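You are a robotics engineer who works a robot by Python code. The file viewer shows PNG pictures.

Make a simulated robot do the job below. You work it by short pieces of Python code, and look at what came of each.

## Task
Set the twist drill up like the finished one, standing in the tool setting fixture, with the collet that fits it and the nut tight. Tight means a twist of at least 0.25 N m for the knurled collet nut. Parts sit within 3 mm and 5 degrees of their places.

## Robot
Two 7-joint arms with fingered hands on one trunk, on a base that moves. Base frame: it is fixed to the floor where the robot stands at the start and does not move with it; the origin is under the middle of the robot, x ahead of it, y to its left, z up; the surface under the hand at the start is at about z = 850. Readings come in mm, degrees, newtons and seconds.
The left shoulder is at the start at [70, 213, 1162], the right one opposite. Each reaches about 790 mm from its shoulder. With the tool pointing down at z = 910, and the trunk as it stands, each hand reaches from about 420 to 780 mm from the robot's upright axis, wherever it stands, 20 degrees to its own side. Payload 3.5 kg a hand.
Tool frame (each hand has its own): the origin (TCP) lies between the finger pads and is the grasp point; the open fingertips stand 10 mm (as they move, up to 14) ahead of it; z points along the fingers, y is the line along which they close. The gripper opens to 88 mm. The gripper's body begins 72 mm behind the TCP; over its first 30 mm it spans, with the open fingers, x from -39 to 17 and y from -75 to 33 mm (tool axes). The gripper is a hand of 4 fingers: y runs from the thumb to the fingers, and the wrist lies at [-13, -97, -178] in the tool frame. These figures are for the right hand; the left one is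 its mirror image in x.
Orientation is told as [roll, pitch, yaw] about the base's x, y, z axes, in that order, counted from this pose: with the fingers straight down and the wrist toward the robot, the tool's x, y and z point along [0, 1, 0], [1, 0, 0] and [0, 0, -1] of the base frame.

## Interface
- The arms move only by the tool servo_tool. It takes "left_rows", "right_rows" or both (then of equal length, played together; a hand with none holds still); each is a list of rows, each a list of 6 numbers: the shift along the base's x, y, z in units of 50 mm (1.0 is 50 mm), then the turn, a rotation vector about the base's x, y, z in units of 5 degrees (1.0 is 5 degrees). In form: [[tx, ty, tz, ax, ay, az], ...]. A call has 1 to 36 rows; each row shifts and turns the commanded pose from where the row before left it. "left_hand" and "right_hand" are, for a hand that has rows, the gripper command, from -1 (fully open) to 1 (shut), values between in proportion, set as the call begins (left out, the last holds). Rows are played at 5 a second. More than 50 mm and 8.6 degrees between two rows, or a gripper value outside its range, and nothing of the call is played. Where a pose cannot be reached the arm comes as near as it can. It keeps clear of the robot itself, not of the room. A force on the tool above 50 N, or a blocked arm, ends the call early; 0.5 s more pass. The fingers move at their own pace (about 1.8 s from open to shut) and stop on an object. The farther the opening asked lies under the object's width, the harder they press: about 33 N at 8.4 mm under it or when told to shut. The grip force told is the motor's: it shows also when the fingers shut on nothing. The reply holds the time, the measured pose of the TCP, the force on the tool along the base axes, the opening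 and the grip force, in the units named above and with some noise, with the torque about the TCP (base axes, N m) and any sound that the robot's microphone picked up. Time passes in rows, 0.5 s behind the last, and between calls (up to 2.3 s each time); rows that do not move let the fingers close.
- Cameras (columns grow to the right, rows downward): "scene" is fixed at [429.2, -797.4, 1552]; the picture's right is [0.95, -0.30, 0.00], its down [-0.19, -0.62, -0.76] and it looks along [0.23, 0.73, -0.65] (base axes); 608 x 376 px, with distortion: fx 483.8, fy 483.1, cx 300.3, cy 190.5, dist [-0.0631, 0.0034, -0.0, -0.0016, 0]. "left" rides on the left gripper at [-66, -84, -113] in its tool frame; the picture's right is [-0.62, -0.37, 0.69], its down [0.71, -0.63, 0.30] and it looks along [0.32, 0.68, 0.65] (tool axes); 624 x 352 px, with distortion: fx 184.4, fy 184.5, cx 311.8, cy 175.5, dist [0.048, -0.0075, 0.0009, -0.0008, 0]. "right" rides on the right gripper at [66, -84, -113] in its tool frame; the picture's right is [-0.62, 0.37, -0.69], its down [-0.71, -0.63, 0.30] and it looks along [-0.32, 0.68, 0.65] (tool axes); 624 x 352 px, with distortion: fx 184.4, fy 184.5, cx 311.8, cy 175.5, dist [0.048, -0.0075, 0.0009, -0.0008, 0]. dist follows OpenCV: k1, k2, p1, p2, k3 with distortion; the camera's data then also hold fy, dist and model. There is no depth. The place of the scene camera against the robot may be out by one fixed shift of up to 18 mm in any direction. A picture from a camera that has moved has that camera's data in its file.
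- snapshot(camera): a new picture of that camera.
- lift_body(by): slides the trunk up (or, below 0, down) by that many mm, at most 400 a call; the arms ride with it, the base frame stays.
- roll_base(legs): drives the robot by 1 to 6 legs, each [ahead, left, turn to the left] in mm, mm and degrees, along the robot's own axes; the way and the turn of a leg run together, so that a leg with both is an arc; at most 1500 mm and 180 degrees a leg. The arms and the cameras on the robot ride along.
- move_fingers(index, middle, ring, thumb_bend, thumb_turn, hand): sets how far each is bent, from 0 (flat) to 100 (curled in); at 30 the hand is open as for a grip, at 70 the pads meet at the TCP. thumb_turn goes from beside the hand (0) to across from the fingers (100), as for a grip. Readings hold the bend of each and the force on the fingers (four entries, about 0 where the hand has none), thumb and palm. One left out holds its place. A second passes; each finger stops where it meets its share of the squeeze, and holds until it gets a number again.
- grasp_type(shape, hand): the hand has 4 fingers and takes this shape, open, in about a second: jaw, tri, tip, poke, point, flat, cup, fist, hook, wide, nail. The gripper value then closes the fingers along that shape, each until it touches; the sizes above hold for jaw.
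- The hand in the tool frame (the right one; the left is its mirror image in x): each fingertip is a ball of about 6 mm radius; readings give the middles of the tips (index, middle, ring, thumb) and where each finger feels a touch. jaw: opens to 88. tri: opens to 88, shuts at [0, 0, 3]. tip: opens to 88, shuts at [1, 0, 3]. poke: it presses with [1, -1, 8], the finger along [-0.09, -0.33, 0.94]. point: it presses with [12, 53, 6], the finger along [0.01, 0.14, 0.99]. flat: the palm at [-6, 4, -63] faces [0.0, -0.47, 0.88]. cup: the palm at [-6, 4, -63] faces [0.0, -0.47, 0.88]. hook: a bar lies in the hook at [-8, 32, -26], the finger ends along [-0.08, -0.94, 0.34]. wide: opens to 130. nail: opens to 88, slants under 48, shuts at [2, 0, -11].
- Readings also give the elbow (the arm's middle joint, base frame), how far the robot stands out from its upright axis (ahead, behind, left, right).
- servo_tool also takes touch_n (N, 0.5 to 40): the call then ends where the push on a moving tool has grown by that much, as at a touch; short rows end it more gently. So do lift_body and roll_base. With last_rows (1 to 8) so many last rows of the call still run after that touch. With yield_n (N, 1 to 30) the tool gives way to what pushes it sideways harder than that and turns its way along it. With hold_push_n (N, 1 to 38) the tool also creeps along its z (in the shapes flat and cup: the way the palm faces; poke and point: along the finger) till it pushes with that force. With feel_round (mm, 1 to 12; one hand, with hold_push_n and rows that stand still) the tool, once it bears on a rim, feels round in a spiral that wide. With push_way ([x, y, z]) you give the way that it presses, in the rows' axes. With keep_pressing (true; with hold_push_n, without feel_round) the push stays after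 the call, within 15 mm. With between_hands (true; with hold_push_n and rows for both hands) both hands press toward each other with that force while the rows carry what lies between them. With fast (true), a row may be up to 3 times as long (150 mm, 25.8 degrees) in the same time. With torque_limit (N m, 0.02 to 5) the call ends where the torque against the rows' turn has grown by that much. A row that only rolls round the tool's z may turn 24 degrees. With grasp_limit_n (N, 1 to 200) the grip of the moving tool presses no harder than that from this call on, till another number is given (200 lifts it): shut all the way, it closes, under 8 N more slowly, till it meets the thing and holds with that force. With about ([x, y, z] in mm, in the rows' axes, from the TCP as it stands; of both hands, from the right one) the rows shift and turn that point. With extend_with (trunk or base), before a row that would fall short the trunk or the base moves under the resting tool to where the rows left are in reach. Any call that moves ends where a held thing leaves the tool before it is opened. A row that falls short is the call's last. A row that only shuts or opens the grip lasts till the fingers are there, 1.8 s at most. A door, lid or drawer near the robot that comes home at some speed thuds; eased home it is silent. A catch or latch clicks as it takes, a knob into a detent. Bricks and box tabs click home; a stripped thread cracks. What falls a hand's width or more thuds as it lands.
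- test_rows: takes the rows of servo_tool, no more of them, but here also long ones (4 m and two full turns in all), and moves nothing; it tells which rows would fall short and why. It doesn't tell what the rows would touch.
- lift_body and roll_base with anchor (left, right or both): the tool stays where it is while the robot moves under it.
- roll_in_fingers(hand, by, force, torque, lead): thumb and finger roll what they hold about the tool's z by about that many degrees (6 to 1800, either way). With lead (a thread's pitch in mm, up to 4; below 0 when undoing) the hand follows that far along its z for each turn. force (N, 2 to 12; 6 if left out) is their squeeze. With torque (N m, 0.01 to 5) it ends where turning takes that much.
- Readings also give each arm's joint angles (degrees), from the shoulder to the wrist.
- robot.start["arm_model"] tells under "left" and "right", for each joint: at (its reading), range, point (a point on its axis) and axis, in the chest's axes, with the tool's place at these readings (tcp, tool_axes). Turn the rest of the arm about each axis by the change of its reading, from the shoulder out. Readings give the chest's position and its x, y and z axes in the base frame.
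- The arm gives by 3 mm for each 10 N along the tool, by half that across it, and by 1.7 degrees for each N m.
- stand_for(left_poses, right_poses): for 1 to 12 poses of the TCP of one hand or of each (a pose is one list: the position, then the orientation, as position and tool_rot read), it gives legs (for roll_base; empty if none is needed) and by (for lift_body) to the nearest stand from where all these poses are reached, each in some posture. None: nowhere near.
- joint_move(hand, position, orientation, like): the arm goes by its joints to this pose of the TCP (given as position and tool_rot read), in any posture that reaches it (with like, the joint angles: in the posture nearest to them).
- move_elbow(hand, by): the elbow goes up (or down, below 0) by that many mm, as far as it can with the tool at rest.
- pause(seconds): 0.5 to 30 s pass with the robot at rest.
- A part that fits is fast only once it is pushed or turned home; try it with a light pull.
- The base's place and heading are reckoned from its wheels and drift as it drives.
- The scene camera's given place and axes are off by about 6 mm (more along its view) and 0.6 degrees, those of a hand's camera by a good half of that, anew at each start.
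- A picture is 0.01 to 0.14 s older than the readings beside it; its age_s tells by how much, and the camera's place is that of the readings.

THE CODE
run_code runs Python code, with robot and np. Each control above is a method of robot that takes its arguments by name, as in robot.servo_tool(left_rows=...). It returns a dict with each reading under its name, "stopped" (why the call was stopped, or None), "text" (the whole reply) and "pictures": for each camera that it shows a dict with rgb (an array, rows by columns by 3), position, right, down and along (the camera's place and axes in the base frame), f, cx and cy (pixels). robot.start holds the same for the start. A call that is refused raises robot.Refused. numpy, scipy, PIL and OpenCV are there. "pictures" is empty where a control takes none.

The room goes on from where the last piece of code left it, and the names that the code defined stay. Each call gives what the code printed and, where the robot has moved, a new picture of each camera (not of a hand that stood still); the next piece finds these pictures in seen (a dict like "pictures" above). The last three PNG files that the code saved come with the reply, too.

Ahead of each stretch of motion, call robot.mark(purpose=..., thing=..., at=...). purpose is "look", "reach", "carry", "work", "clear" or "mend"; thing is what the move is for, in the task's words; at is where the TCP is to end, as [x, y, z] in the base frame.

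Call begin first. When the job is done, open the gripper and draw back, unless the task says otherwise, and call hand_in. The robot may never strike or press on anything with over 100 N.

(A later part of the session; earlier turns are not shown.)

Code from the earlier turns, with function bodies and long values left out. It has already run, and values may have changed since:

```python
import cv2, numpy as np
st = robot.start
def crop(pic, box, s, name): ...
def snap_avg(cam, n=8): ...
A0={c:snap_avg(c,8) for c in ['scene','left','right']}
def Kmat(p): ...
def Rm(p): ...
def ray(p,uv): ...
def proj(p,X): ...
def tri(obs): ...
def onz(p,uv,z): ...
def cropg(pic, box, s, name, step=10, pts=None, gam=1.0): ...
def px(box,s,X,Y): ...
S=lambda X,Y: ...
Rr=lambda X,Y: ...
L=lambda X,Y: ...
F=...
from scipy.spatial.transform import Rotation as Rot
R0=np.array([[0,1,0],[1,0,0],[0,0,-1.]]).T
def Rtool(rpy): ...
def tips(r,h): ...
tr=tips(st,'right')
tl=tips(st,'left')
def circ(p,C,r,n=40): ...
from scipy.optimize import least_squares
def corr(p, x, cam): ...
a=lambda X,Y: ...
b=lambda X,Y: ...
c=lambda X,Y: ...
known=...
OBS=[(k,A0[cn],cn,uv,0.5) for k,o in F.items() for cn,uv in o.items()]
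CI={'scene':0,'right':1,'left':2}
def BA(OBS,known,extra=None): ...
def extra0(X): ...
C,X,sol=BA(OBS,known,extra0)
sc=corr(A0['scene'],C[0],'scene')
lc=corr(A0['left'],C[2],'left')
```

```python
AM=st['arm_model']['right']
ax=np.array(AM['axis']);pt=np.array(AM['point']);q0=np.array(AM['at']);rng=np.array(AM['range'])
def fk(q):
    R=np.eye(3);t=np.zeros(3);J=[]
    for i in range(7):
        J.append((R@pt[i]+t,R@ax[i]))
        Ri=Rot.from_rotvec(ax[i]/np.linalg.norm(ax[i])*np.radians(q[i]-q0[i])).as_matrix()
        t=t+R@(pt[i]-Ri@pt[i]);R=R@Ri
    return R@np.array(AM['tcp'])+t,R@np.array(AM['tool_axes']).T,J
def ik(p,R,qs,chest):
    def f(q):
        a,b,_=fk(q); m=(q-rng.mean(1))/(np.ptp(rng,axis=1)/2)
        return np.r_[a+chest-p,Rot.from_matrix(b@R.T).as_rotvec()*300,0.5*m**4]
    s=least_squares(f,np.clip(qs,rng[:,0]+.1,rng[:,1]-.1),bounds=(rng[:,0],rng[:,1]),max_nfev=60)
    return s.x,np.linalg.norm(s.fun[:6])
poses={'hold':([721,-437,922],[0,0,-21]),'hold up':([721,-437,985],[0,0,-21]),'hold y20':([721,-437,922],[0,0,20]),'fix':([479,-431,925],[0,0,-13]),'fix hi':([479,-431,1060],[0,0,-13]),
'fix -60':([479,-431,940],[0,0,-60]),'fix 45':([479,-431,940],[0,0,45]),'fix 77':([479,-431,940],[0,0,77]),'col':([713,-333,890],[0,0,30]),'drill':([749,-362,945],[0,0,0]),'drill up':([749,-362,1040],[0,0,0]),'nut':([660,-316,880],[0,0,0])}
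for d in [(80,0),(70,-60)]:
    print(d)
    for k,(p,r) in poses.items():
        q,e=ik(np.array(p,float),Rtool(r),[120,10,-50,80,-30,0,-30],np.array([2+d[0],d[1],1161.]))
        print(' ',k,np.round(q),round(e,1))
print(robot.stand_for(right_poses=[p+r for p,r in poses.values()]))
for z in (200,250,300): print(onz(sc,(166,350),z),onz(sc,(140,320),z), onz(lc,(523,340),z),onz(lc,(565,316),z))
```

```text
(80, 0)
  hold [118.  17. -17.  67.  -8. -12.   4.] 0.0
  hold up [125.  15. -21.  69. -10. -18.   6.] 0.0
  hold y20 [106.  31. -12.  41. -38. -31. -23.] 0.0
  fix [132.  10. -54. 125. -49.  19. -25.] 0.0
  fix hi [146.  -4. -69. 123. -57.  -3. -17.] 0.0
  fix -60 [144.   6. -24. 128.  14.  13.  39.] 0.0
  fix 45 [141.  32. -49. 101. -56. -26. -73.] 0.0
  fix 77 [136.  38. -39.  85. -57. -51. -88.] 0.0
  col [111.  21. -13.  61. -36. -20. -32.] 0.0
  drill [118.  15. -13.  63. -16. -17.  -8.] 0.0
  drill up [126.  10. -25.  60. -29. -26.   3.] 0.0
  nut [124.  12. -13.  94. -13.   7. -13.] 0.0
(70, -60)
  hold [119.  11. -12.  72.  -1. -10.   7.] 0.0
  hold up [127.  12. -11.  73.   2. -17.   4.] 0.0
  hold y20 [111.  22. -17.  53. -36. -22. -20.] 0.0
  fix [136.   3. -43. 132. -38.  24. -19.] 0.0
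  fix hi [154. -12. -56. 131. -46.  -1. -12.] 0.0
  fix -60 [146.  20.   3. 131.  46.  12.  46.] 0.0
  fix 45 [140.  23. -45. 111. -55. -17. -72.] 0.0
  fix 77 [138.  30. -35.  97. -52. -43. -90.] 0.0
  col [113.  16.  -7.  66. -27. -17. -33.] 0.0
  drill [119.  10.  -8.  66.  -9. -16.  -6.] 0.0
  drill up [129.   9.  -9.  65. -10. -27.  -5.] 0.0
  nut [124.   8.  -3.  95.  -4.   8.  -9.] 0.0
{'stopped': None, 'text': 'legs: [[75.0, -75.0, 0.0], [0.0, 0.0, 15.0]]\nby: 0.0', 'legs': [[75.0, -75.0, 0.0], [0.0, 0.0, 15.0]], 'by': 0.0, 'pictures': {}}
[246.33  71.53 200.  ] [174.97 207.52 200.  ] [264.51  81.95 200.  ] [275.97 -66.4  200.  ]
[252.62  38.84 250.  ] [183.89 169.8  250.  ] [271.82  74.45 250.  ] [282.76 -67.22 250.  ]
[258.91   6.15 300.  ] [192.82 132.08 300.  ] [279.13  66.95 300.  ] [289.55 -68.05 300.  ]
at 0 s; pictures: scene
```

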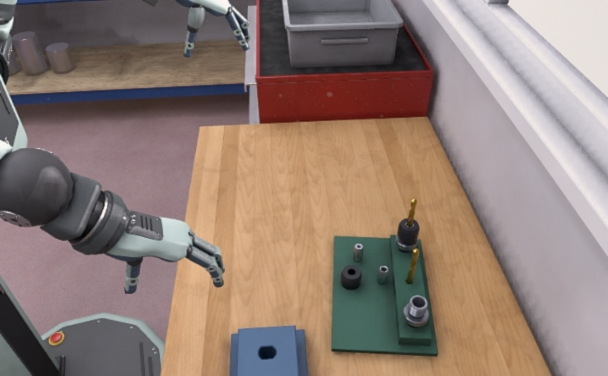

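```python
robot.mark(purpose="reach",thing="tool holder",at=[462,-444,1098])
r=robot.roll_base(legs=[[85,-25,0]])
print(r['text'])
A1={c:snap_avg(c,6) for c in ['scene','left','right']}
r1=r
```

```text
time_s: 1.8
left_position: [593.2, -41.8, 1197.0]
left_tool_rot: [0.3, 0.1, -0.2]
left_force: [-1.2, 0.3, 0.2]
left_ft_torque: [0.03, 0.0, 0.01]
left_width: 87.4
left_grip_force: 0.1
left_shape: jaw
left_bend: [30.0, 30.0, 30.0, 30.0, 97.0]
left_finger forces: [0.1, 0.0, 0.1, 0.0, 0.1, 0.0]
left_fingertips: [[-4.4, 48.8, 1.8], [8.8, 49.8, 3.1], [23.3, 49.4, -0.2], [0.5, -49.9, 1.4]]
left_joint angles: [152.4, -1.6, 58.4, 84.0, 60.3, -28.4, -4.1]
left_elbow: [301.0, 156.4, 1416.4]
right_position: [459.7, -443.0, 1098.9]
right_tool_rot: [0.1, 0.1, -0.1]
right_force: [0.2, -0.5, -0.1]
right_ft_torque: [-0.01, -0.03, 0.04]
right_width: 87.6
right_grip_force: 0.2
right_shape: jaw
right_bend: [30.0, 30.0, 30.0, 30.0, 97.0]
right_finger forces: [0.0, 0.1, 0.1, 0.1, 0.0, 0.0]
right_fingertips: [[4.9, 48.9, 2.4], [-9.0, 49.6, 3.4], [-23.3, 50.1, 0.0], [-0.1, -50.3, 1.2]]
right_joint angles: [169.9, 2.9, -58.4, 124.6, -39.9, -18.9, -33.7]
right_elbow: [217.6, -276.9, 1447.3]
trunk travel left (down, up): [-725.0, 115.0]
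robot x, y, heading: [83.7, -26.0, -0.1]
stands out: [573.0, 265.0, 274.0, 481.0]
chest position: [88.8, -25.6, 1161.7]
chest axes: [[1.0, -0.0007, -0.003], [0.0007, 1.0, 0.0015], [0.003, -0.0015, 1.0]]
at 2 s; pictures: scene, right, left
```

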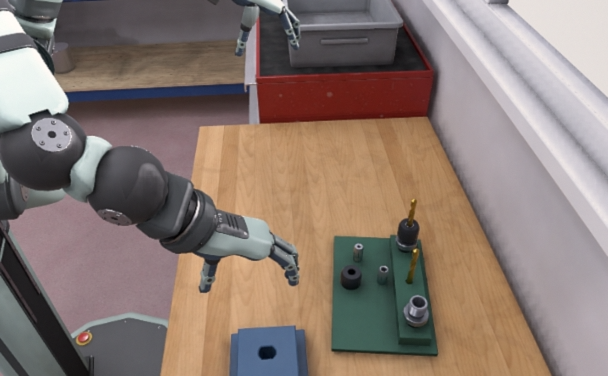

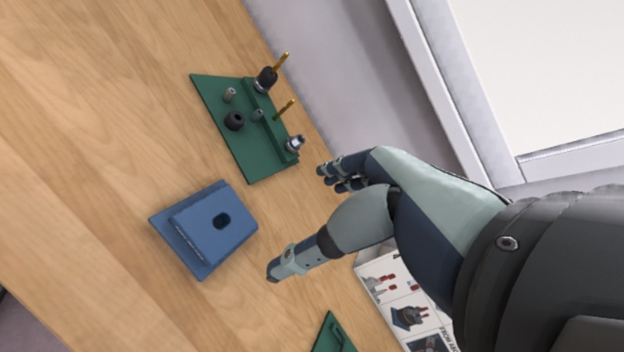

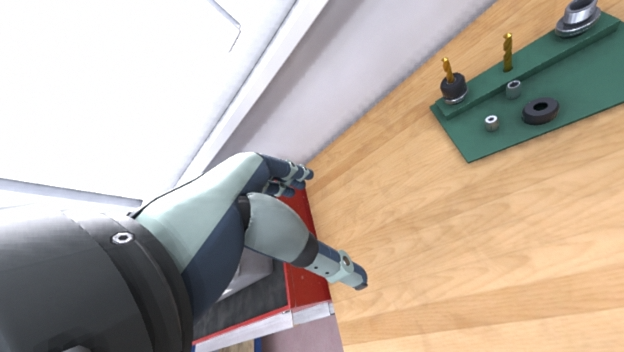

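```python
def cal(p,cn): return corr(p,C[CI[cn]],cn)
allX=np.array(list(X.values()))
cropg(A1['right'],(180,45,315,190),8,'a.png',pts=proj(cal(A1['right'],'right'),allX),gam=0.7)
cropg(A1['left'],(425,0,624,165),6,'b.png',pts=proj(cal(A1['left'],'left'),allX),gam=0.7)
cropg(A1['right'],(140,170,270,290),8,'c.png',pts=proj(cal(A1['right'],'right'),allX),gam=0.7)
```

```text
at 2 s; pictures: a.png, b.png, c.png
```

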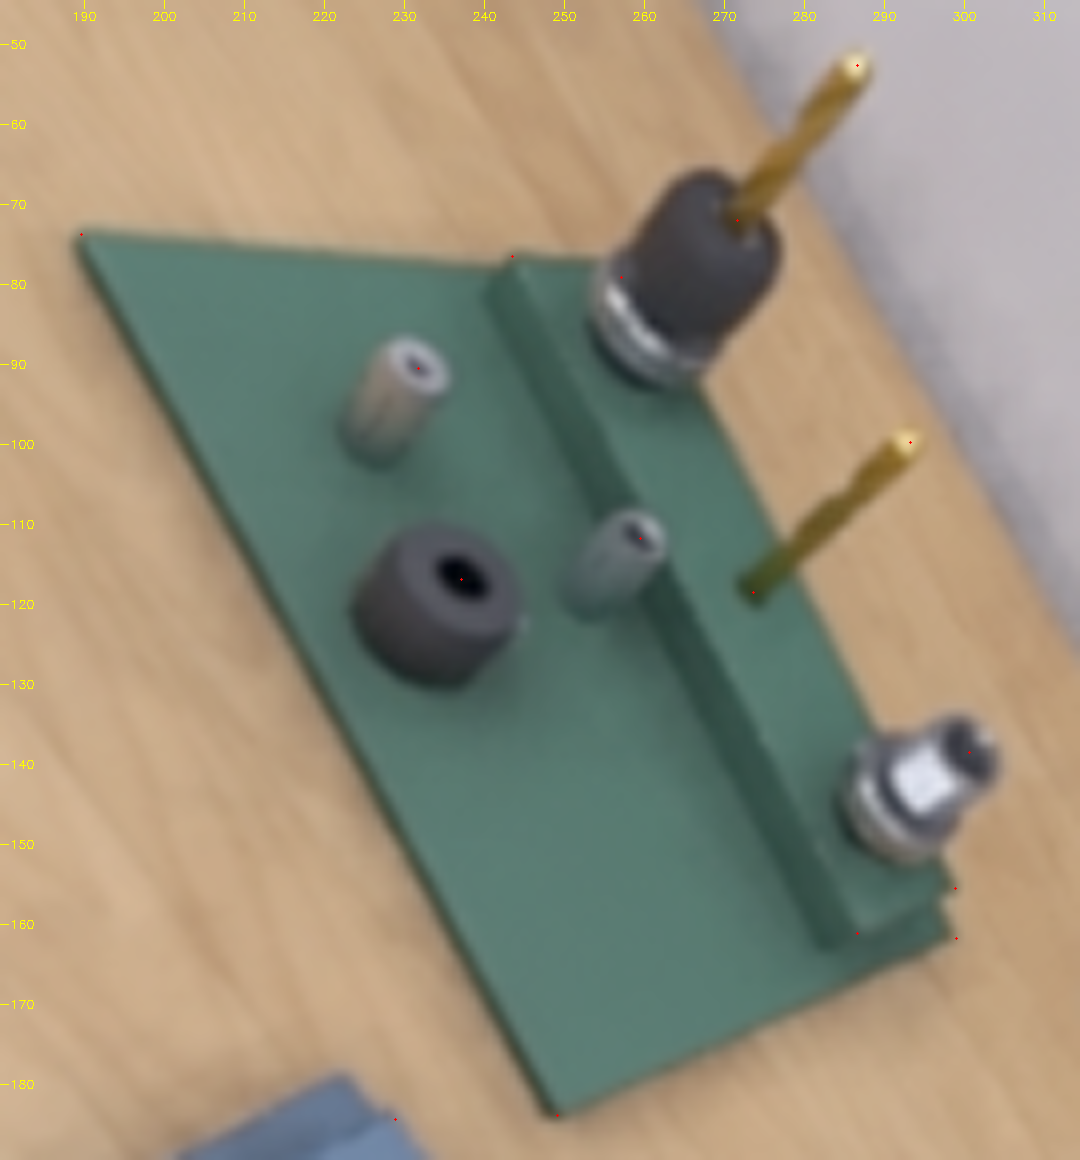

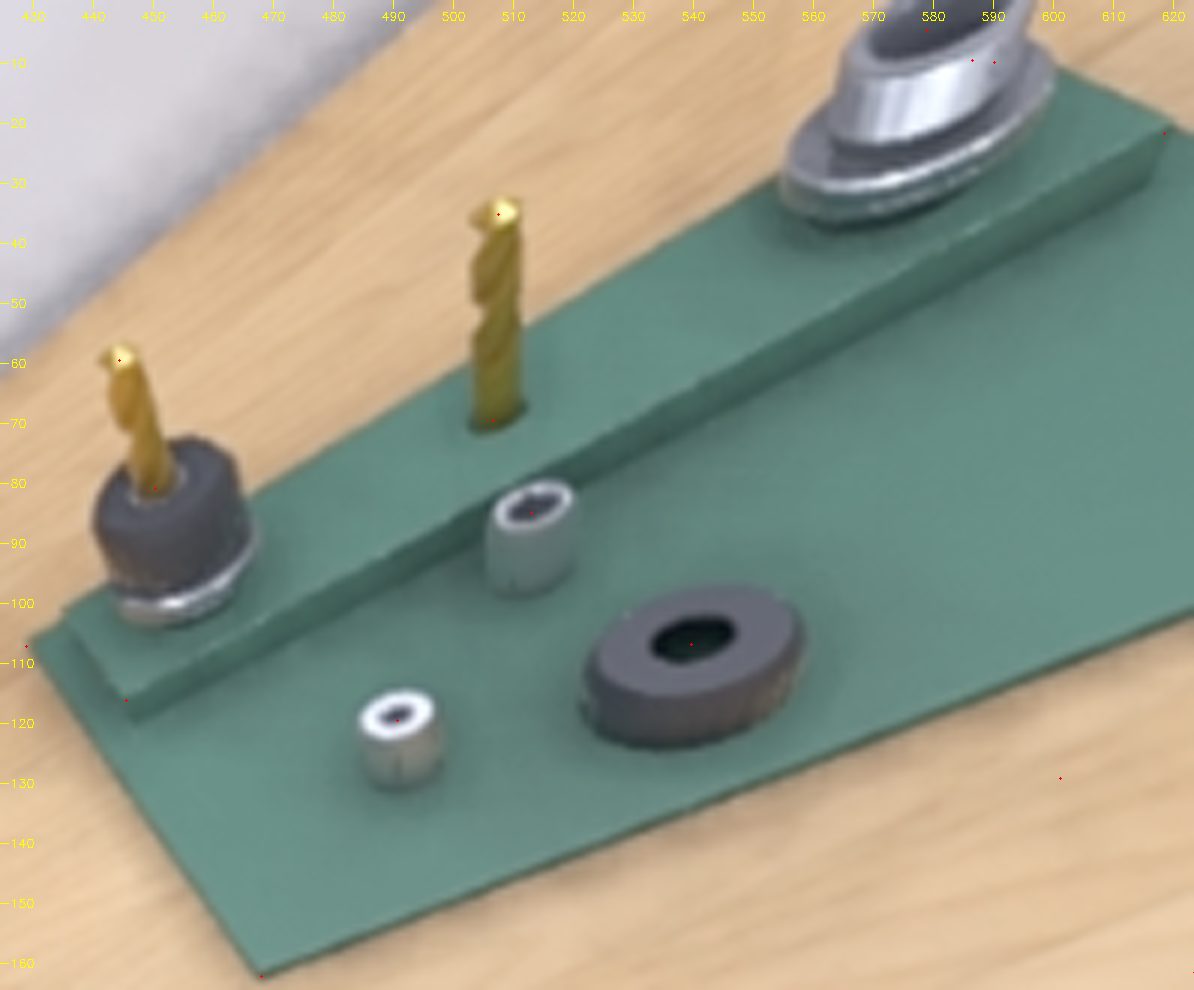

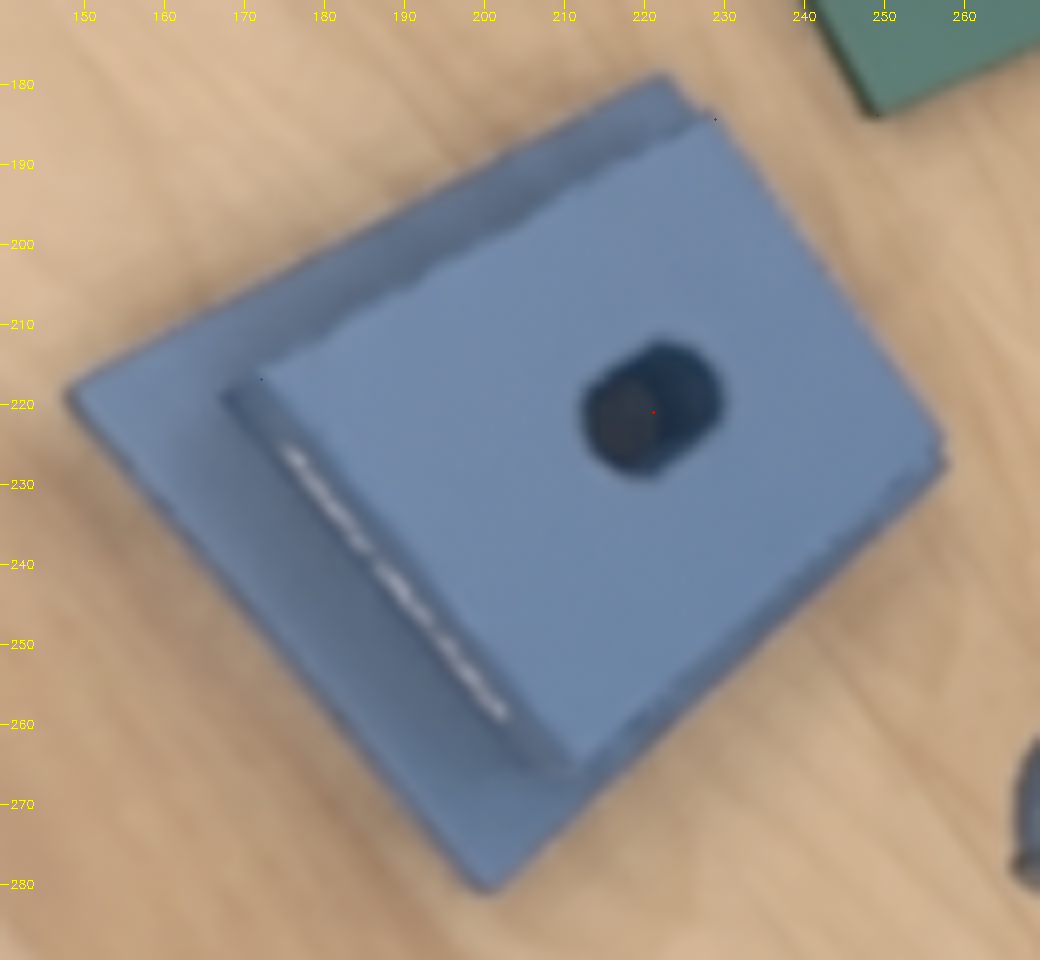

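```python
for i in range(4):
    r=robot.snapshot(camera='right'); p=r['pictures']['right']; print(p['position'],np.round(p['along'],4).tolist(),p['age_s'])
print(r['text'], r.keys())
for h in ['right','left']:
    p=A1[h]; R=Rtool(r1[h+'_tool_rot'])
    print(h,R.T@(p['position']-np.array(r1[h+'_position'])))
def ring(p,c,r,n=48):
    t=np.linspace(0,2*np.pi,n,endpoint=False)
    return proj(p,np.array(c)+r*np.stack([np.cos(t),np.sin(t),0*t],1))
def model(p,c,prof,n=48): return np.vstack([ring(p,[c[0],c[1],z],r,n) for z,r in prof])
def allm(p):
    return np.vstack([model(p,X['holdtop'],[(929.7,13.5),(929.7,10),(910,13.5),(903,20),(895,20)]),model(p,X['colB'],[(893.6,7.5),(893.6,4.3),(856.3,9)],24),model(p,X['colA'],[(893.6,7.5),(893.6,3),(856.3,9)],24),
      model(p,X['nut'],[(885.8,15.5),(885.8,6.5),(856.3,17)]),model(p,X['drillbase'],[(880,4),(958,4)],16),model(p,X['finnut'],[(941.4,15.5),(941.4,6.5),(912,17),(903,20),(895,20)])])
cropg(A1['scene'],(335,190,440,335),8,'a.png',pts=allm(cal(A1['scene'],'scene')),gam=0.7)
cropg(A1['left'],(430,0,610,140),7,'b.png',pts=allm(cal(A1['left'],'left')),gam=0.7)
```

```text
[ 377.1 -377.2 1211.1] [0.6825, -0.3233, -0.6555] 0.023
[ 377.1 -377.2 1211.1] [0.6825, -0.3233, -0.6555] 0.023
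[ 377.1 -377.2 1211.1] [0.6825, -0.3233, -0.6555] 0.023
[ 377.1 -377.2 1211.1] [0.6825, -0.3233, -0.6555] 0.023
taken dict_keys(['stopped', 'text', 'taken', 'pictures'])
right [  65.85  -82.91 -111.94]
left [ -65.61  -82.96 -111.1 ]
at 2 s; pictures: a.png, b.png
```

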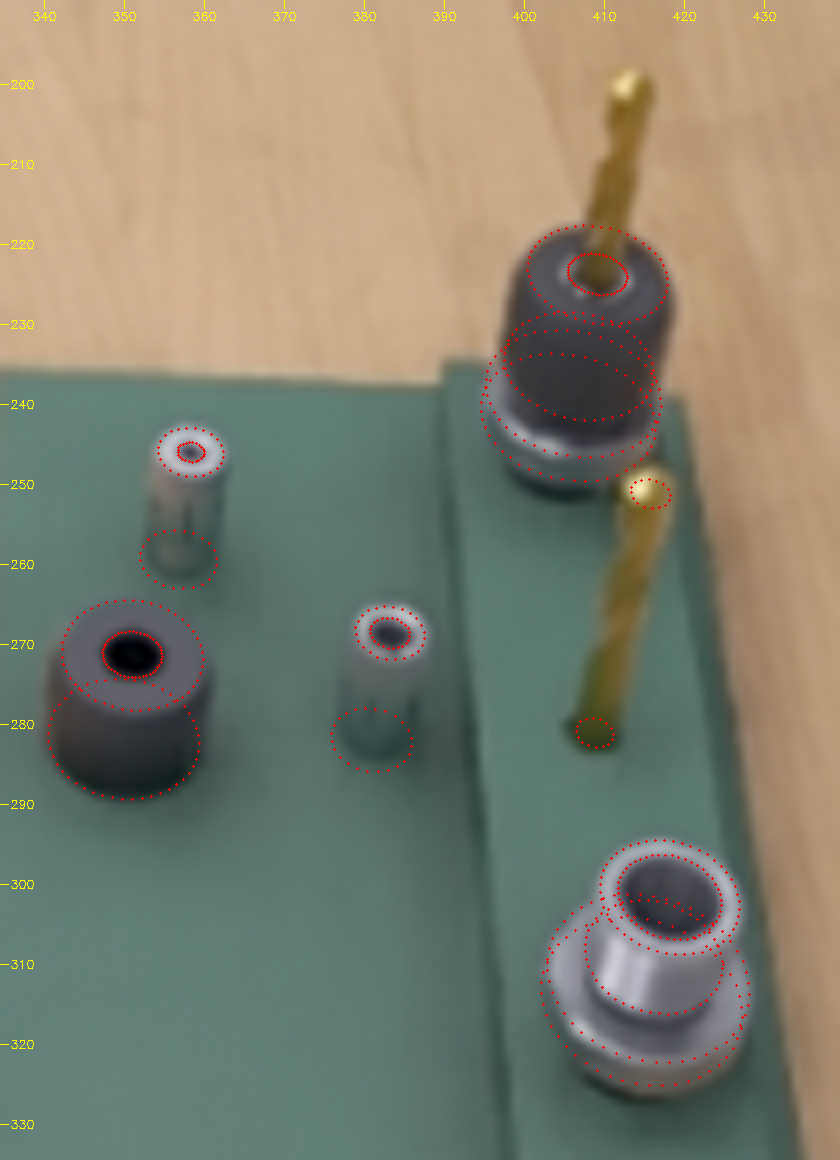

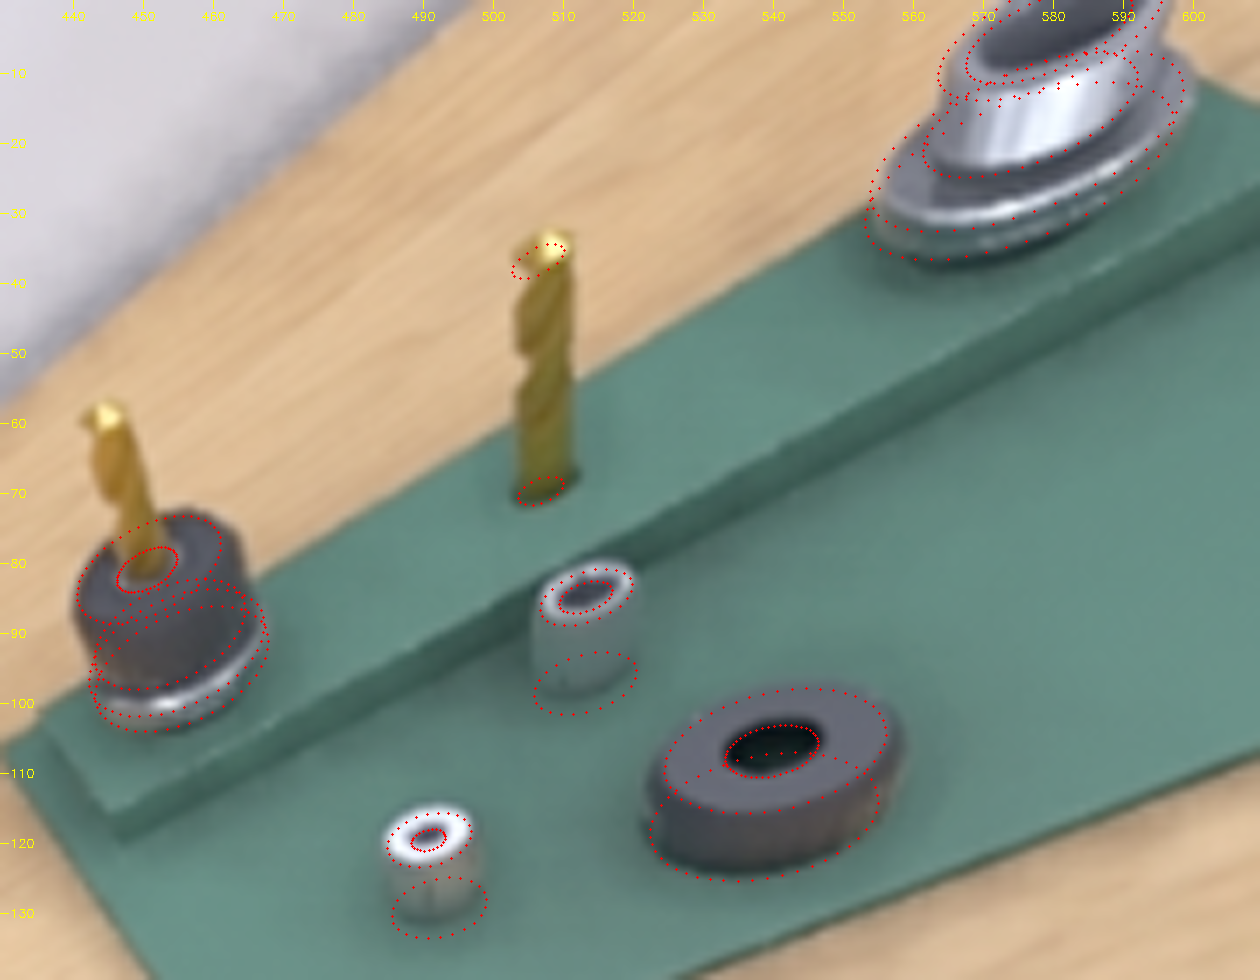

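```python
from scipy.interpolate import PchipInterpolator, CubicSpline
# tool pose from the (noise free) camera pose
RC=np.array([[-0.6205,0.3668,-0.6932],[-0.7130,-0.6318,0.3041],[-0.3263,0.6830,0.6535]])
U,_,Vt=np.linalg.svd(RC); RC=U@Vt
TC=np.array([66.,-84.,-113.])
LOG=[]
def toolpose(p):
    U,_,Vt=np.linalg.svd(Rm(p)); R=(U@Vt).T@RC
    return np.array(p['position'])-R@TC,R
def rpy(R): return Rot.from_matrix(R@R0.T).as_euler('xyz',degrees=True)
def now():
    return toolpose(robot.snapshot(camera='right')['pictures']['right'])
def show(r):
    p,R=now(); LOG.append((r,p,R))
    print('t',r['time_s'],'stop',r['stopped'],'| cam-tcp',p,rpy(R),'| read',r['right_position'],r['right_tool_rot'])
    print(' F',r['right_force'],'T',r['right_ft_torque'],'w',r['right_width'],'grip',r['right_grip_force'],'ff',r['right_finger forces'])
    print(' tips',r['right_fingertips'],'q',r['right_joint angles'])
    std=('time_s','left_','right_position','right_tool_rot','right_force:','right_ft','right_width','right_grip','right_shape','right_bend','right_finger f','right_fingertips','right_joint','right_elbow','trunk','robot x','stands out','chest')
    for l in r['text'].split('\n'):
        if not l.startswith(std): print(' >>',l)
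CMD=list(now())
def path(wps,n,start=None):
    p0,Ra=start or CMD
    Ps=np.array([p0]+[np.array(w[0],float) for w in wps])
    Rs=[Ra]+[(Rtool(w[1]) if np.shape(w[1])==(3,) else w[1]) for w in wps]
    rv=np.array([Rot.from_matrix(R@Ra.T).as_rotvec() for R in Rs])
    d=np.maximum(np.linalg.norm(np.diff(Ps,axis=0),axis=1),np.degrees(np.linalg.norm(np.diff(rv,axis=0),axis=1))*3)+1e-3
    s=np.r_[0,np.cumsum(d)]; f=PchipInterpolator(s,np.c_[Ps,rv])
    u=np.linspace(0,1,n+1); u=0.25*u+0.75*(3*u**2-2*u**3)
    Y=f(u*s[-1]); rows=[]
    for a,b in zip(Y[:-1],Y[1:]):
        dr=(Rot.from_rotvec(b[3:])*Rot.from_rotvec(a[3:]).inv()).as_rotvec()
        rows.append(np.r_[(b[:3]-a[:3])/50,np.degrees(dr)/5].tolist())
    return rows,[Ps[-1],Rs[-1]]
def gw(w): return float(np.clip(1-w/44,-1,1))
def go(wps,n,hand=None,pad=0,**kw):
    global CMD
    rows,end=path(wps,n); rows+=[[0]*6]*pad
    if hand is not None: kw['right_hand']=hand
    r=robot.servo_tool(right_rows=rows,**kw); CMD=end; show(r)
    if r['stopped']: CMD=list(now())
    return r
print(CMD[0],rpy(CMD[1]))
wp=[([690,-438,1015],[0,0,-19]),([721.5,-437,962],[0,0,-21])]
rows,_=path(wp,12); print(np.abs(rows).max(0)); t=robot.test_rows(right_rows=rows); print(t['text'])
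```

```text
[ 461.03 -442.74 1097.78] [0.15 0.1  0.11]
[0.66 0.01 0.4  0.01 0.   0.56]
every row is in reach
right fingertips at the last pose, as now bent (base frame): [[767.0, -449.0, 962.0], [763.0, -462.0, 961.0], [758.0, -475.0, 964.0], [673.0, -418.0, 963.0]]
at 2 s; pictures: scene
```

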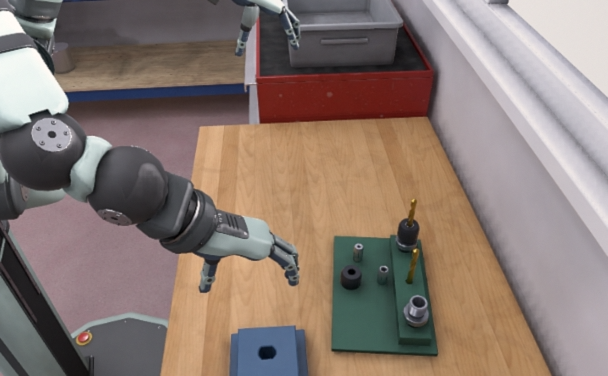

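```python
robot.mark(purpose="reach",thing="tool holder",at=[722,-437,962])
r=go(wp,12,hand=gw(52))
A2={c:snap_avg(c,6) for c in ['scene','right']}; r2=r
p=cal(A2['right'],'right'); print(proj(p,X['holdtop']))
cropg(A2['right'],(90,20,370,290),4,'a.png',pts=allm(p),gam=0.7)
```

```text
t 5.2 stop None | cam-tcp [ 719.95 -438.8   964.54] [ -0.02  -0.08 -21.09] | read [719.6, -437.3, 963.4] [0.0, -0.1, -21.4]
 F [-0.3, 0.0, -0.4] T [0.02, 0.01, 0.0] w 52.6 grip 0.1 ff [0.0, 0.0, 0.1, 0.1, 0.0, 0.1]
 tips [[4.7, 31.8, 4.0], [-9.4, 32.1, 3.0], [-23.9, 32.8, -0.3], [0.9, -31.6, 3.4]] q [121.7, 3.6, -35.5, 74.9, -23.3, -9.5, 20.5]
 >> right joints allow a turn about the tool's z of: [80.0, -50.0]
[[281.34 215.01]]
at 5 s; pictures: scene, right, a.png
```

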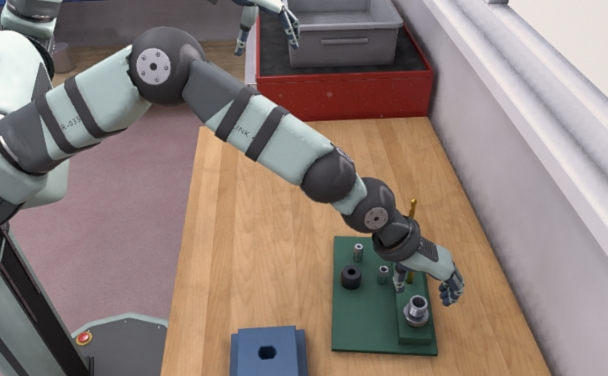

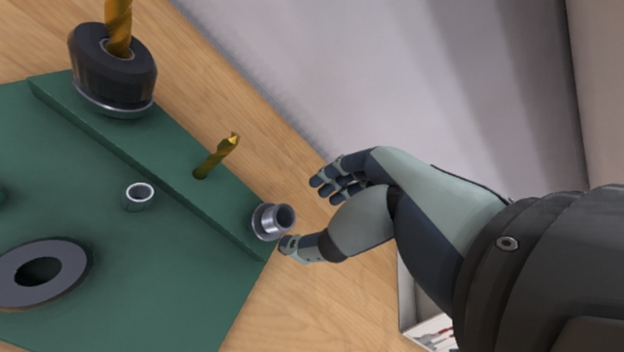

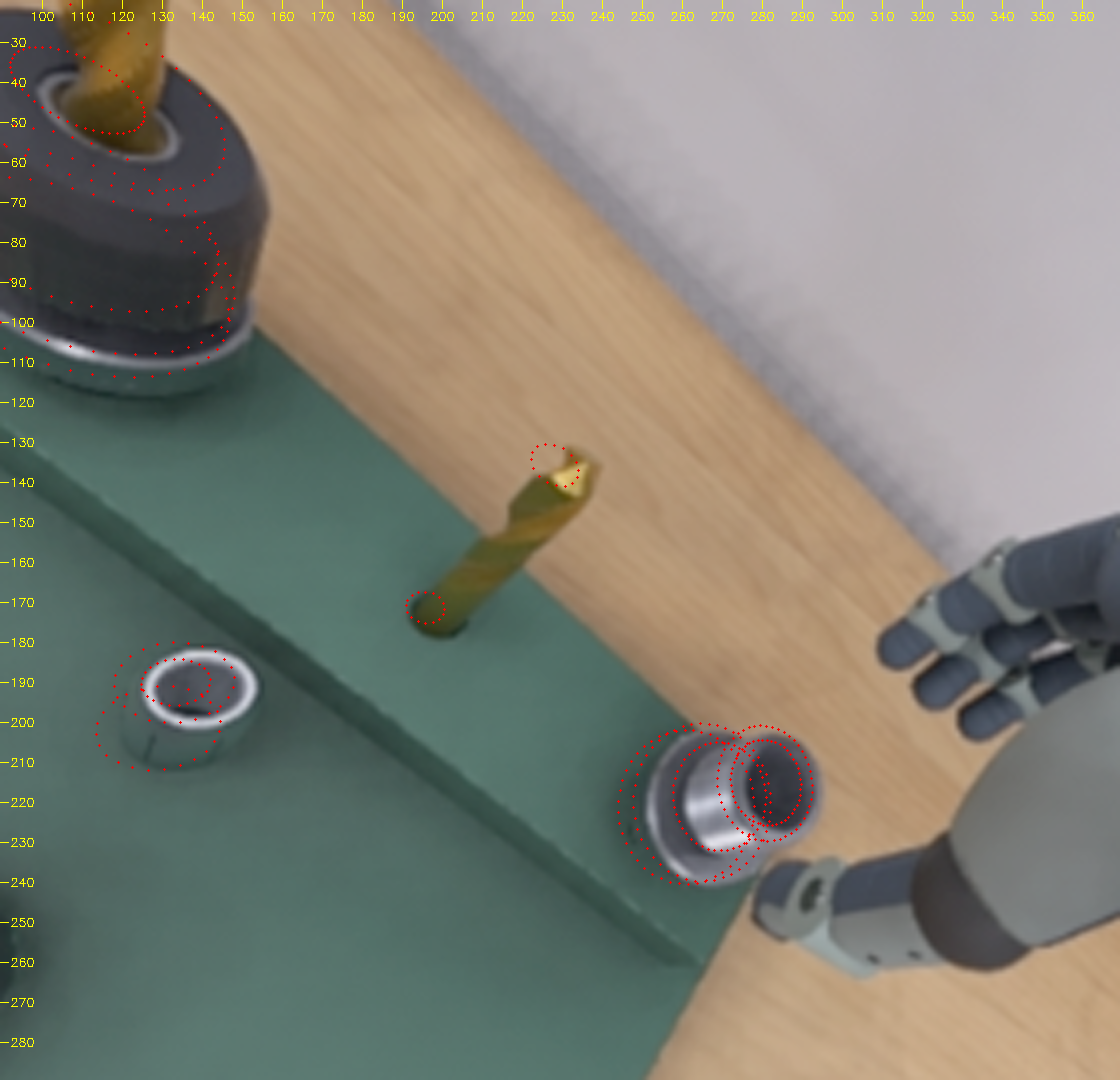

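```python
cropg(A2['right'],(180,120,350,280),7,'a.png',gam=0.7)
cropg(A2['right'],(0,0,190,320),4,'b.png',gam=0.7)
cropg(A2['scene'],(380,235,480,335),10,'c.png',gam=0.7,pts=np.vstack([circ(cal(A2['scene'],'scene'),t,6,16) for t in tips(r2,'right')]))
```

```text
at 5 s; pictures: a.png, b.png, c.png
```

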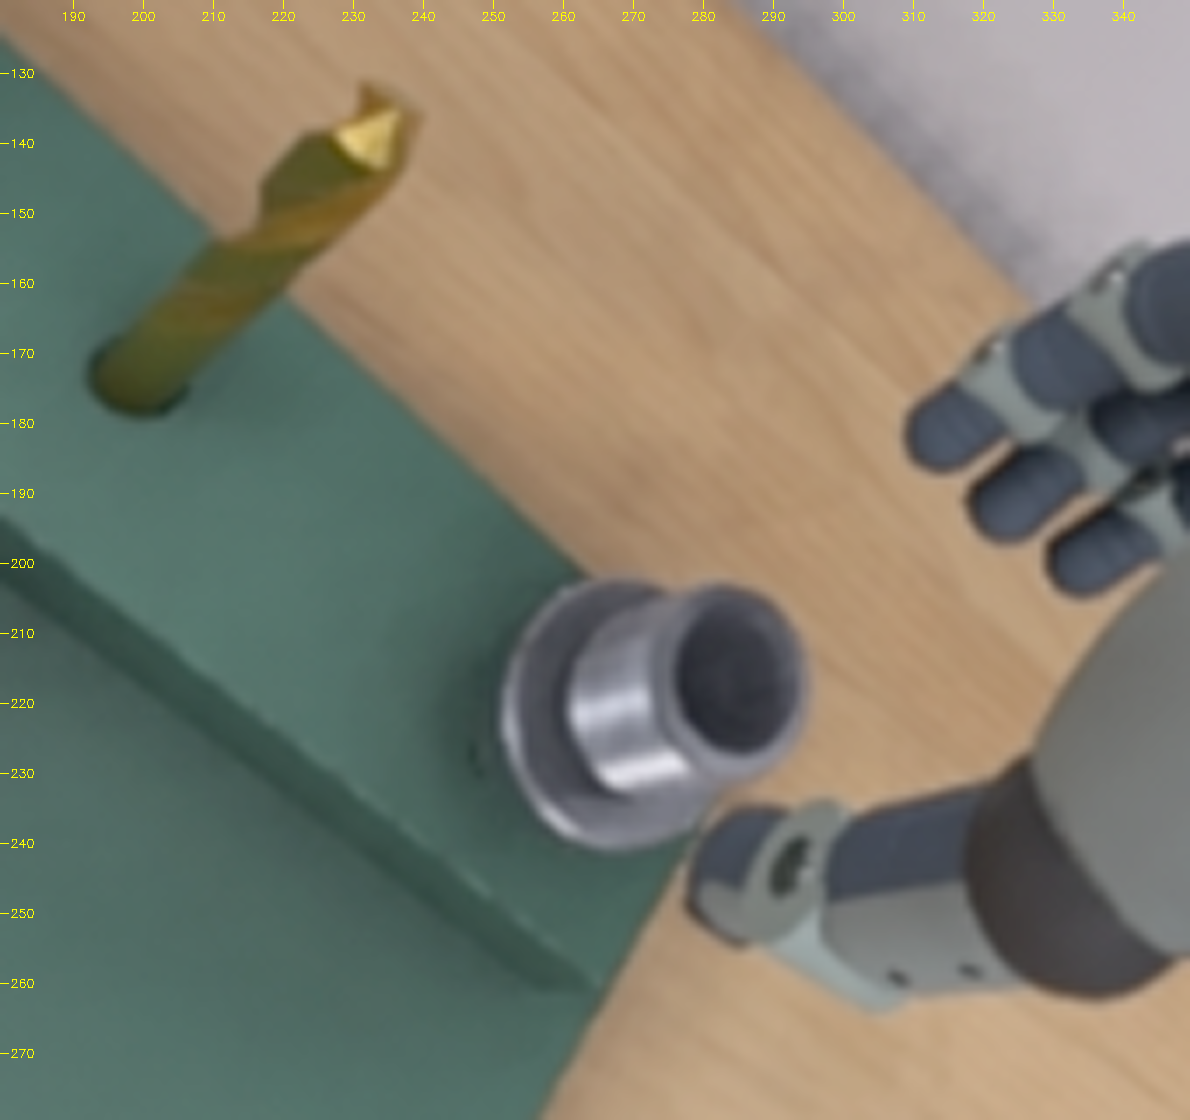

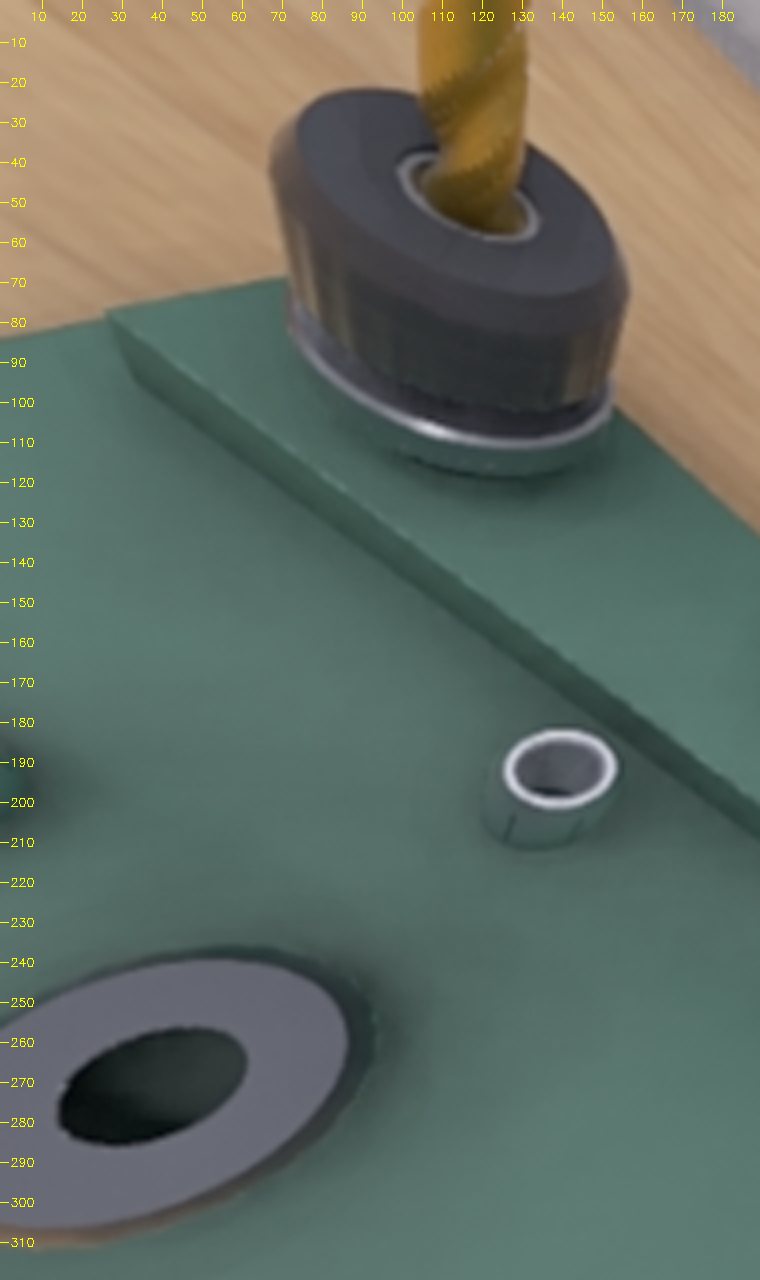

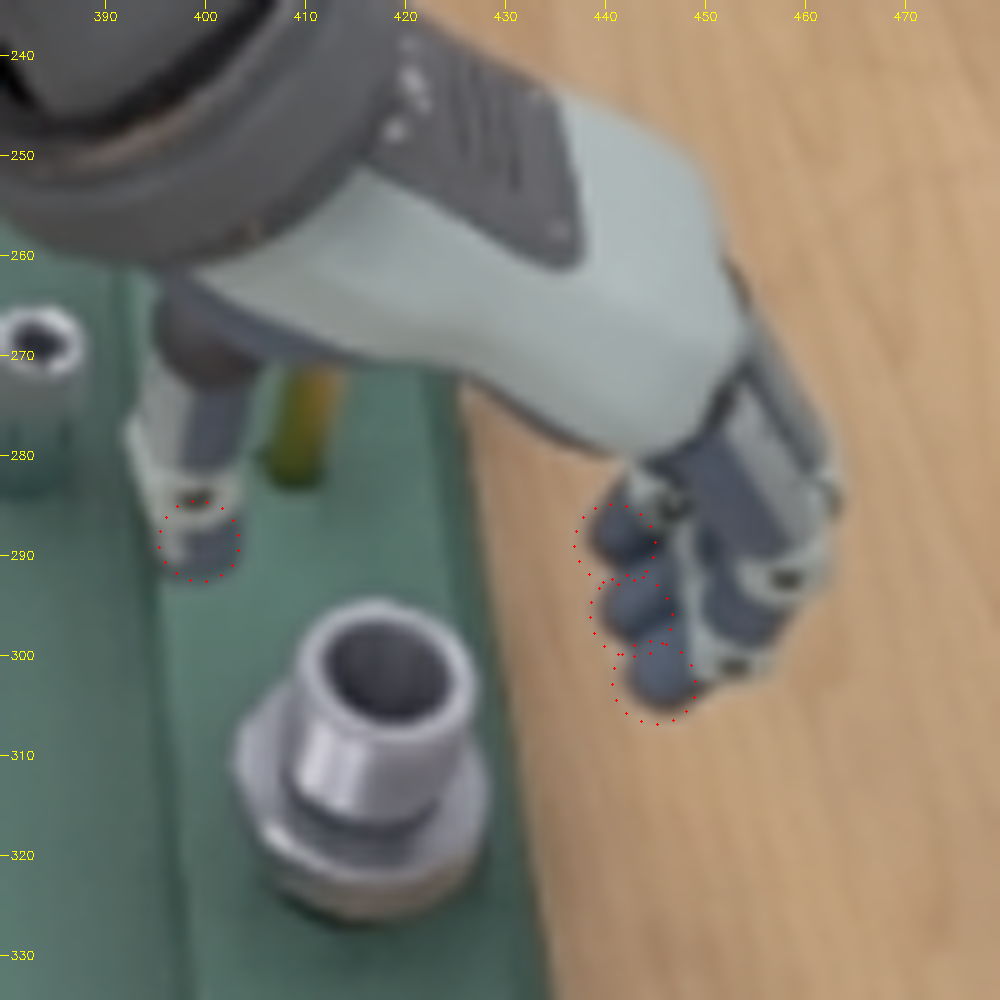

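```python
# general adjustment: views with own tool pose error, points, circles
VIEWS={}   # name -> dict(pic, cam, pos, R, sig)
def addview(name,pic,cam,r=None,cmd=None,sig=1.0):
    if cam=='right':
        p,R=toolpose(pic); ps=[p]
        if r is not None: ps.append(np.array(r['right_position']))
        if cmd is not None: ps.append(np.array(cmd))
        VIEWS[name]=dict(pic=pic,cam=cam,pos=np.mean(ps,0),R=R,sig=sig,tips=np.array(r['right_fingertips']) if r else None)
    else: VIEWS[name]=dict(pic=pic,cam=cam,sig=sig)
def vcam(name,Cc,d):
    v=VIEWS[name]; q=dict(v['pic'])
    if v['cam']=='right':
        R=Rot.from_rotvec(np.radians(d[3:])).as_matrix()@v['R']; pos=v['pos']+d[:3]
        q['position']=pos+R@TC; q['right'],q['down'],q['along']=RC@R.T
    elif v['cam']=='left': q['position']=np.array(q['position'])+d[:3]
    return corr(q,Cc[CI[v['cam']]],None)
def vtool(name,d):
    v=VIEWS[name]; return v['pos']+d[:3], Rot.from_rotvec(np.radians(d[3:])).as_matrix()@v['R']
addview('S',A0['scene'],'scene'); addview('R0',A0['right'],'right',st,sig=1.5); addview('L0',A0['left'],'left',sig=2)
addview('R1',A1['right'],'right',r1,sig=0.8); addview('L1',A1['left'],'left',sig=1.2); addview('R2',A2['right'],'right',r2,CMD[0],sig=0.7)
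PT=[(k,{'scene':'S','right':'R0','left':'L0'}[cn],uv,0.5) for k,o in F.items() for cn,uv in o.items()]
a=lambda X,Y: px((180,45),8,X,Y); b=lambda X,Y: px((425,0),6,X,Y); c=lambda X,Y: px((140,170),8,X,Y)
PT+=[(k,'R1',uv,.5) for k,uv in dict(colA=a(416,367),colB=a(641,535),nut=a(462,577),drilltip=a(910,441),drillbase=a(753,590),fintip=a(858,64),holdtop=a(970,751),trayNL=a(80,231),trayNR=a(556,1110),fixhole=c(653,409),fixNL=c(258,373),fixFL=c(714,114)).items()]
PT+=[(k,'L1',uv,.6) for k,uv in dict(colA=b(397,715),colB=b(532,506),nut=b(693,639),drilltip=b(500,211),drillbase=b(497,413),trayNL=b(262,972),trayFL=b(29,640),railNR=b(1174,121)).items()]
a=lambda X,Y: px((180,120),7,X,Y); b=lambda X,Y: px((0,0),4,X,Y); c=lambda X,Y: px((380,235),10,X,Y)
PT+=[(k,'R2',uv,.6) for k,uv in dict(drilltip=a(402,108),drillbase=a(139,377),holdtop=a(735,678),railNL=b(105,313),railNR=a(601,988),colB=b(560,769),nut=b(155,1085),finnut=b(468,196)).items()]
a0=lambda X,Y: px((255,150),7,X,Y); c0=lambda X,Y: px((110,0),4,X,Y)
# fingertips: (tool view, camera view, tip index, uv, sigma)
TP=[('R0','R0',0,a0(467,145),.6),('R0','R0',1,a0(524,212),.6),('R0','R0',2,a0(595,267),.6),('R0','R0',3,a0(147,840),2.),('R0','S',2,c0(433,1128),.8),('R0','S',3,c0(83,1152),1.),
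    ('R2','R2',0,a(943,434),.5),('R2','R2',1,a(1005,506),.5),('R2','R2',2,a(1083,560),.5),('R2','R2',3,a(748,872),2.),
    ('R2','S',0,c(627,529),.5),('R2','S',1,c(640,605),.5),('R2','S',2,c(664,676),.5),('R2','S',3,c(200,542),.8)]
def BA2():
    global C,X,D
    names=sorted({o[0] for o in PT}); vs=[v for v in VIEWS if v!='S']
    X0=[X[n] if n in X else tri([(vcam(o[1],C,np.zeros(6)),o[2]) for o in PT if o[0]==n])[0] for n in names]
    sig=np.array([[10,10,12,.4,.4,.4],[2.5,2.5,3,.25,.25,.25],[2.5,2.5,3,.25,.25,.25]]).ravel()
    sv=np.concatenate([[VIEWS[v]['sig']]*3+[.12]*3 for v in vs])
    nv=len(vs)*6
    def un(x):
        Dd=dict(zip(vs,x[18:18+nv].reshape(-1,6))); Dd['S']=np.zeros(6)
        return x[:18].reshape(3,6),Dd,dict(zip(names,x[18+nv:].reshape(-1,3)))
    def f(x):
        Cc,Dd,Xx=un(x); cams={v:vcam(v,Cc,Dd[v]) for v in VIEWS}; r=[x[:18]/sig,x[18:18+nv]/sv]
        for n,v,uv,s in PT: r.append((proj(cams[v],Xx[n])[0]-uv)/s)
        for tv,v,i,uv,s in TP:
            p,R=vtool(tv,Dd[tv]); r.append((proj(cams[v],p+R@VIEWS[tv]['tips'][i])[0]-uv)/s)
        r.append(extra0(Xx)*1.5)
        return np.concatenate(r)
    s=least_squares(f,np.r_[C.ravel(),np.zeros(nv),np.ravel(X0)],loss='soft_l1',max_nfev=30)
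    C,D,X=un(s.x); res=s.fun[18+nv:]
    for i,o in enumerate(PT+TP):
        if np.abs(res[2*i:2*i+2]).max()>1.8: print('big',o[:3],res[2*i:2*i+2])
    print('cost',s.cost); print(C)
    for v in vs: print(v,D[v], vtool(v,D[v])[0] if VIEWS[v]['cam']=='right' else '')
    for k,v in X.items(): print(k,v)
BA2()
```

```text
big ('railNR', 'L0', array([564.,   4.])) [ 0.13 -1.98]
big ('drilltip', 'R2', array([236.93, 134.93])) [-3.34  3.53]
cost 29.266369169047643
[[-10.05   9.96 -12.66   0.78   0.13  -0.15]
 [ -2.5   -0.55  -2.08   0.22   0.08  -0.12]
 [ -0.33  -1.77  -1.94  -0.04  -0.16   0.34]]
R0 [-0.18  0.4  -0.04  0.04  0.01 -0.01] [ 376.03 -418.45 1097.91]
L0 [-0.32 -0.75  1.85 -0.    0.   -0.  ] 
R1 [ 0.33 -0.3  -0.28 -0.05  0.02  0.  ] [ 460.69 -443.17 1098.06]
L1 [ 0.17 -0.03 -0.17 -0.    0.   -0.  ] 
R2 [-0.17  0.28  0.11  0.01 -0.03 -0.03] [ 720.18 -437.42  963.42]
colA [ 690.78 -272.23  893.38]
colB [ 712.22 -334.9   893.52]
drillbase [ 749.02 -364.48  879.96]
drilltip [ 747.9  -364.13  962.51]
finnut [ 777.2  -289.64  940.65]
fintip [ 775.98 -289.32  999.57]
fixFL [ 530.87 -400.52  897.41]
fixNL [ 444.19 -379.57  896.65]
fixhole [ 477.51 -432.24  897.53]
holdtop [ 719.96 -438.52  930.18]
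nut [ 659.02 -317.95  885.61]
railFR [ 733.12 -475.87  877.52]
railNL [ 765.14 -251.9   879.6 ]
railNR [ 685.05 -459.23  879.4 ]
trayFL [ 828.85 -262.07  856.03]
trayFR [ 739.47 -493.14  856.01]
trayNL [ 670.94 -201.99  856.04]
trayNR [ 582.18 -431.85  855.89]
at 5 s; pictures: none, as the robot has not moved
```

```python
CMD=list(vtool('R2',D['R2'])); CMD[1]=Rtool([0,0,-21.1])
def xt(yaw): return Rtool([0,0,yaw])[:,0]
def yt(yaw): return Rtool([0,0,yaw])[:,1]
g=X['holdtop']+2*xt(-21); g[2]=922
robot.mark(purpose="reach",thing="tool holder",at=g.round().tolist())
r=go([(g,[0,0,-21])],4)
A3={c:snap_avg(c,4) for c in ['scene','right']}; r3=r
r=robot.servo_tool(right_rows=[[0]*6],right_hand=1,grasp_limit_n=20); show(r)
A4={c:snap_avg(c,4) for c in ['scene','right']}; r4=r
cropg(A3['right'],(230,150,370,290),7,'a.png',gam=0.6)
cropg(A4['right'],(230,150,370,290),7,'b.png',gam=0.6)
cropg(A4['scene'],(380,255,480,345),10,'c.png',gam=0.7)
```

```text
t 6.5 stop None | cam-tcp [ 721.77 -436.65  922.88] [  0.11  -0.07 -21.19] | read [720.8, -435.9, 922.6] [0.0, -0.1, -21.4]
 F [0.5, -0.3, 0.7] T [0.0, -0.01, 0.0] w 52.6 grip 0.1 ff [0.0, 0.0, 0.1, 0.0, 0.0, 0.0]
 tips [[4.7, 31.8, 4.0], [-9.4, 32.1, 3.0], [-23.9, 32.8, -0.3], [0.9, -31.6, 3.4]] q [116.5, 4.4, -33.7, 73.5, -21.4, -5.7, 20.8]
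 >> right joints allow a turn about the tool's z of: [80.0, -50.0]
t 8.6 stop None | cam-tcp [ 720.49 -434.46  922.82] [  0.06  -0.13 -21.17] | read [721.0, -435.4, 923.2] [0.0, -0.1, -21.4]
 F [0.4, 0.5, -0.1] T [-0.01, 0.0, -0.01] w 19.1 grip 14.0 ff [7.6, 4.9, 0.1, 0.1, 11.2, 0.1]
 tips [[5.1, 15.0, 3.3], [-10.1, 16.1, 2.3], [-23.6, 10.5, -0.4], [-0.2, -17.0, 2.4]] q [116.6, 4.3, -33.7, 73.8, -21.4, -5.6, 20.8]
 >> right_mean force: [0.24, 0.07, 0.15]
 >> right_touch: [[3.3, 12.3, 3.2], [-8.0, 13.4, 2.8], -, [-1.1, -13.3, 2.0]]
 >> right joints allow a turn about the tool's z of: [80.0, -50.0]
at 9 s; pictures: scene, right, a.png, b.png, c.png
```

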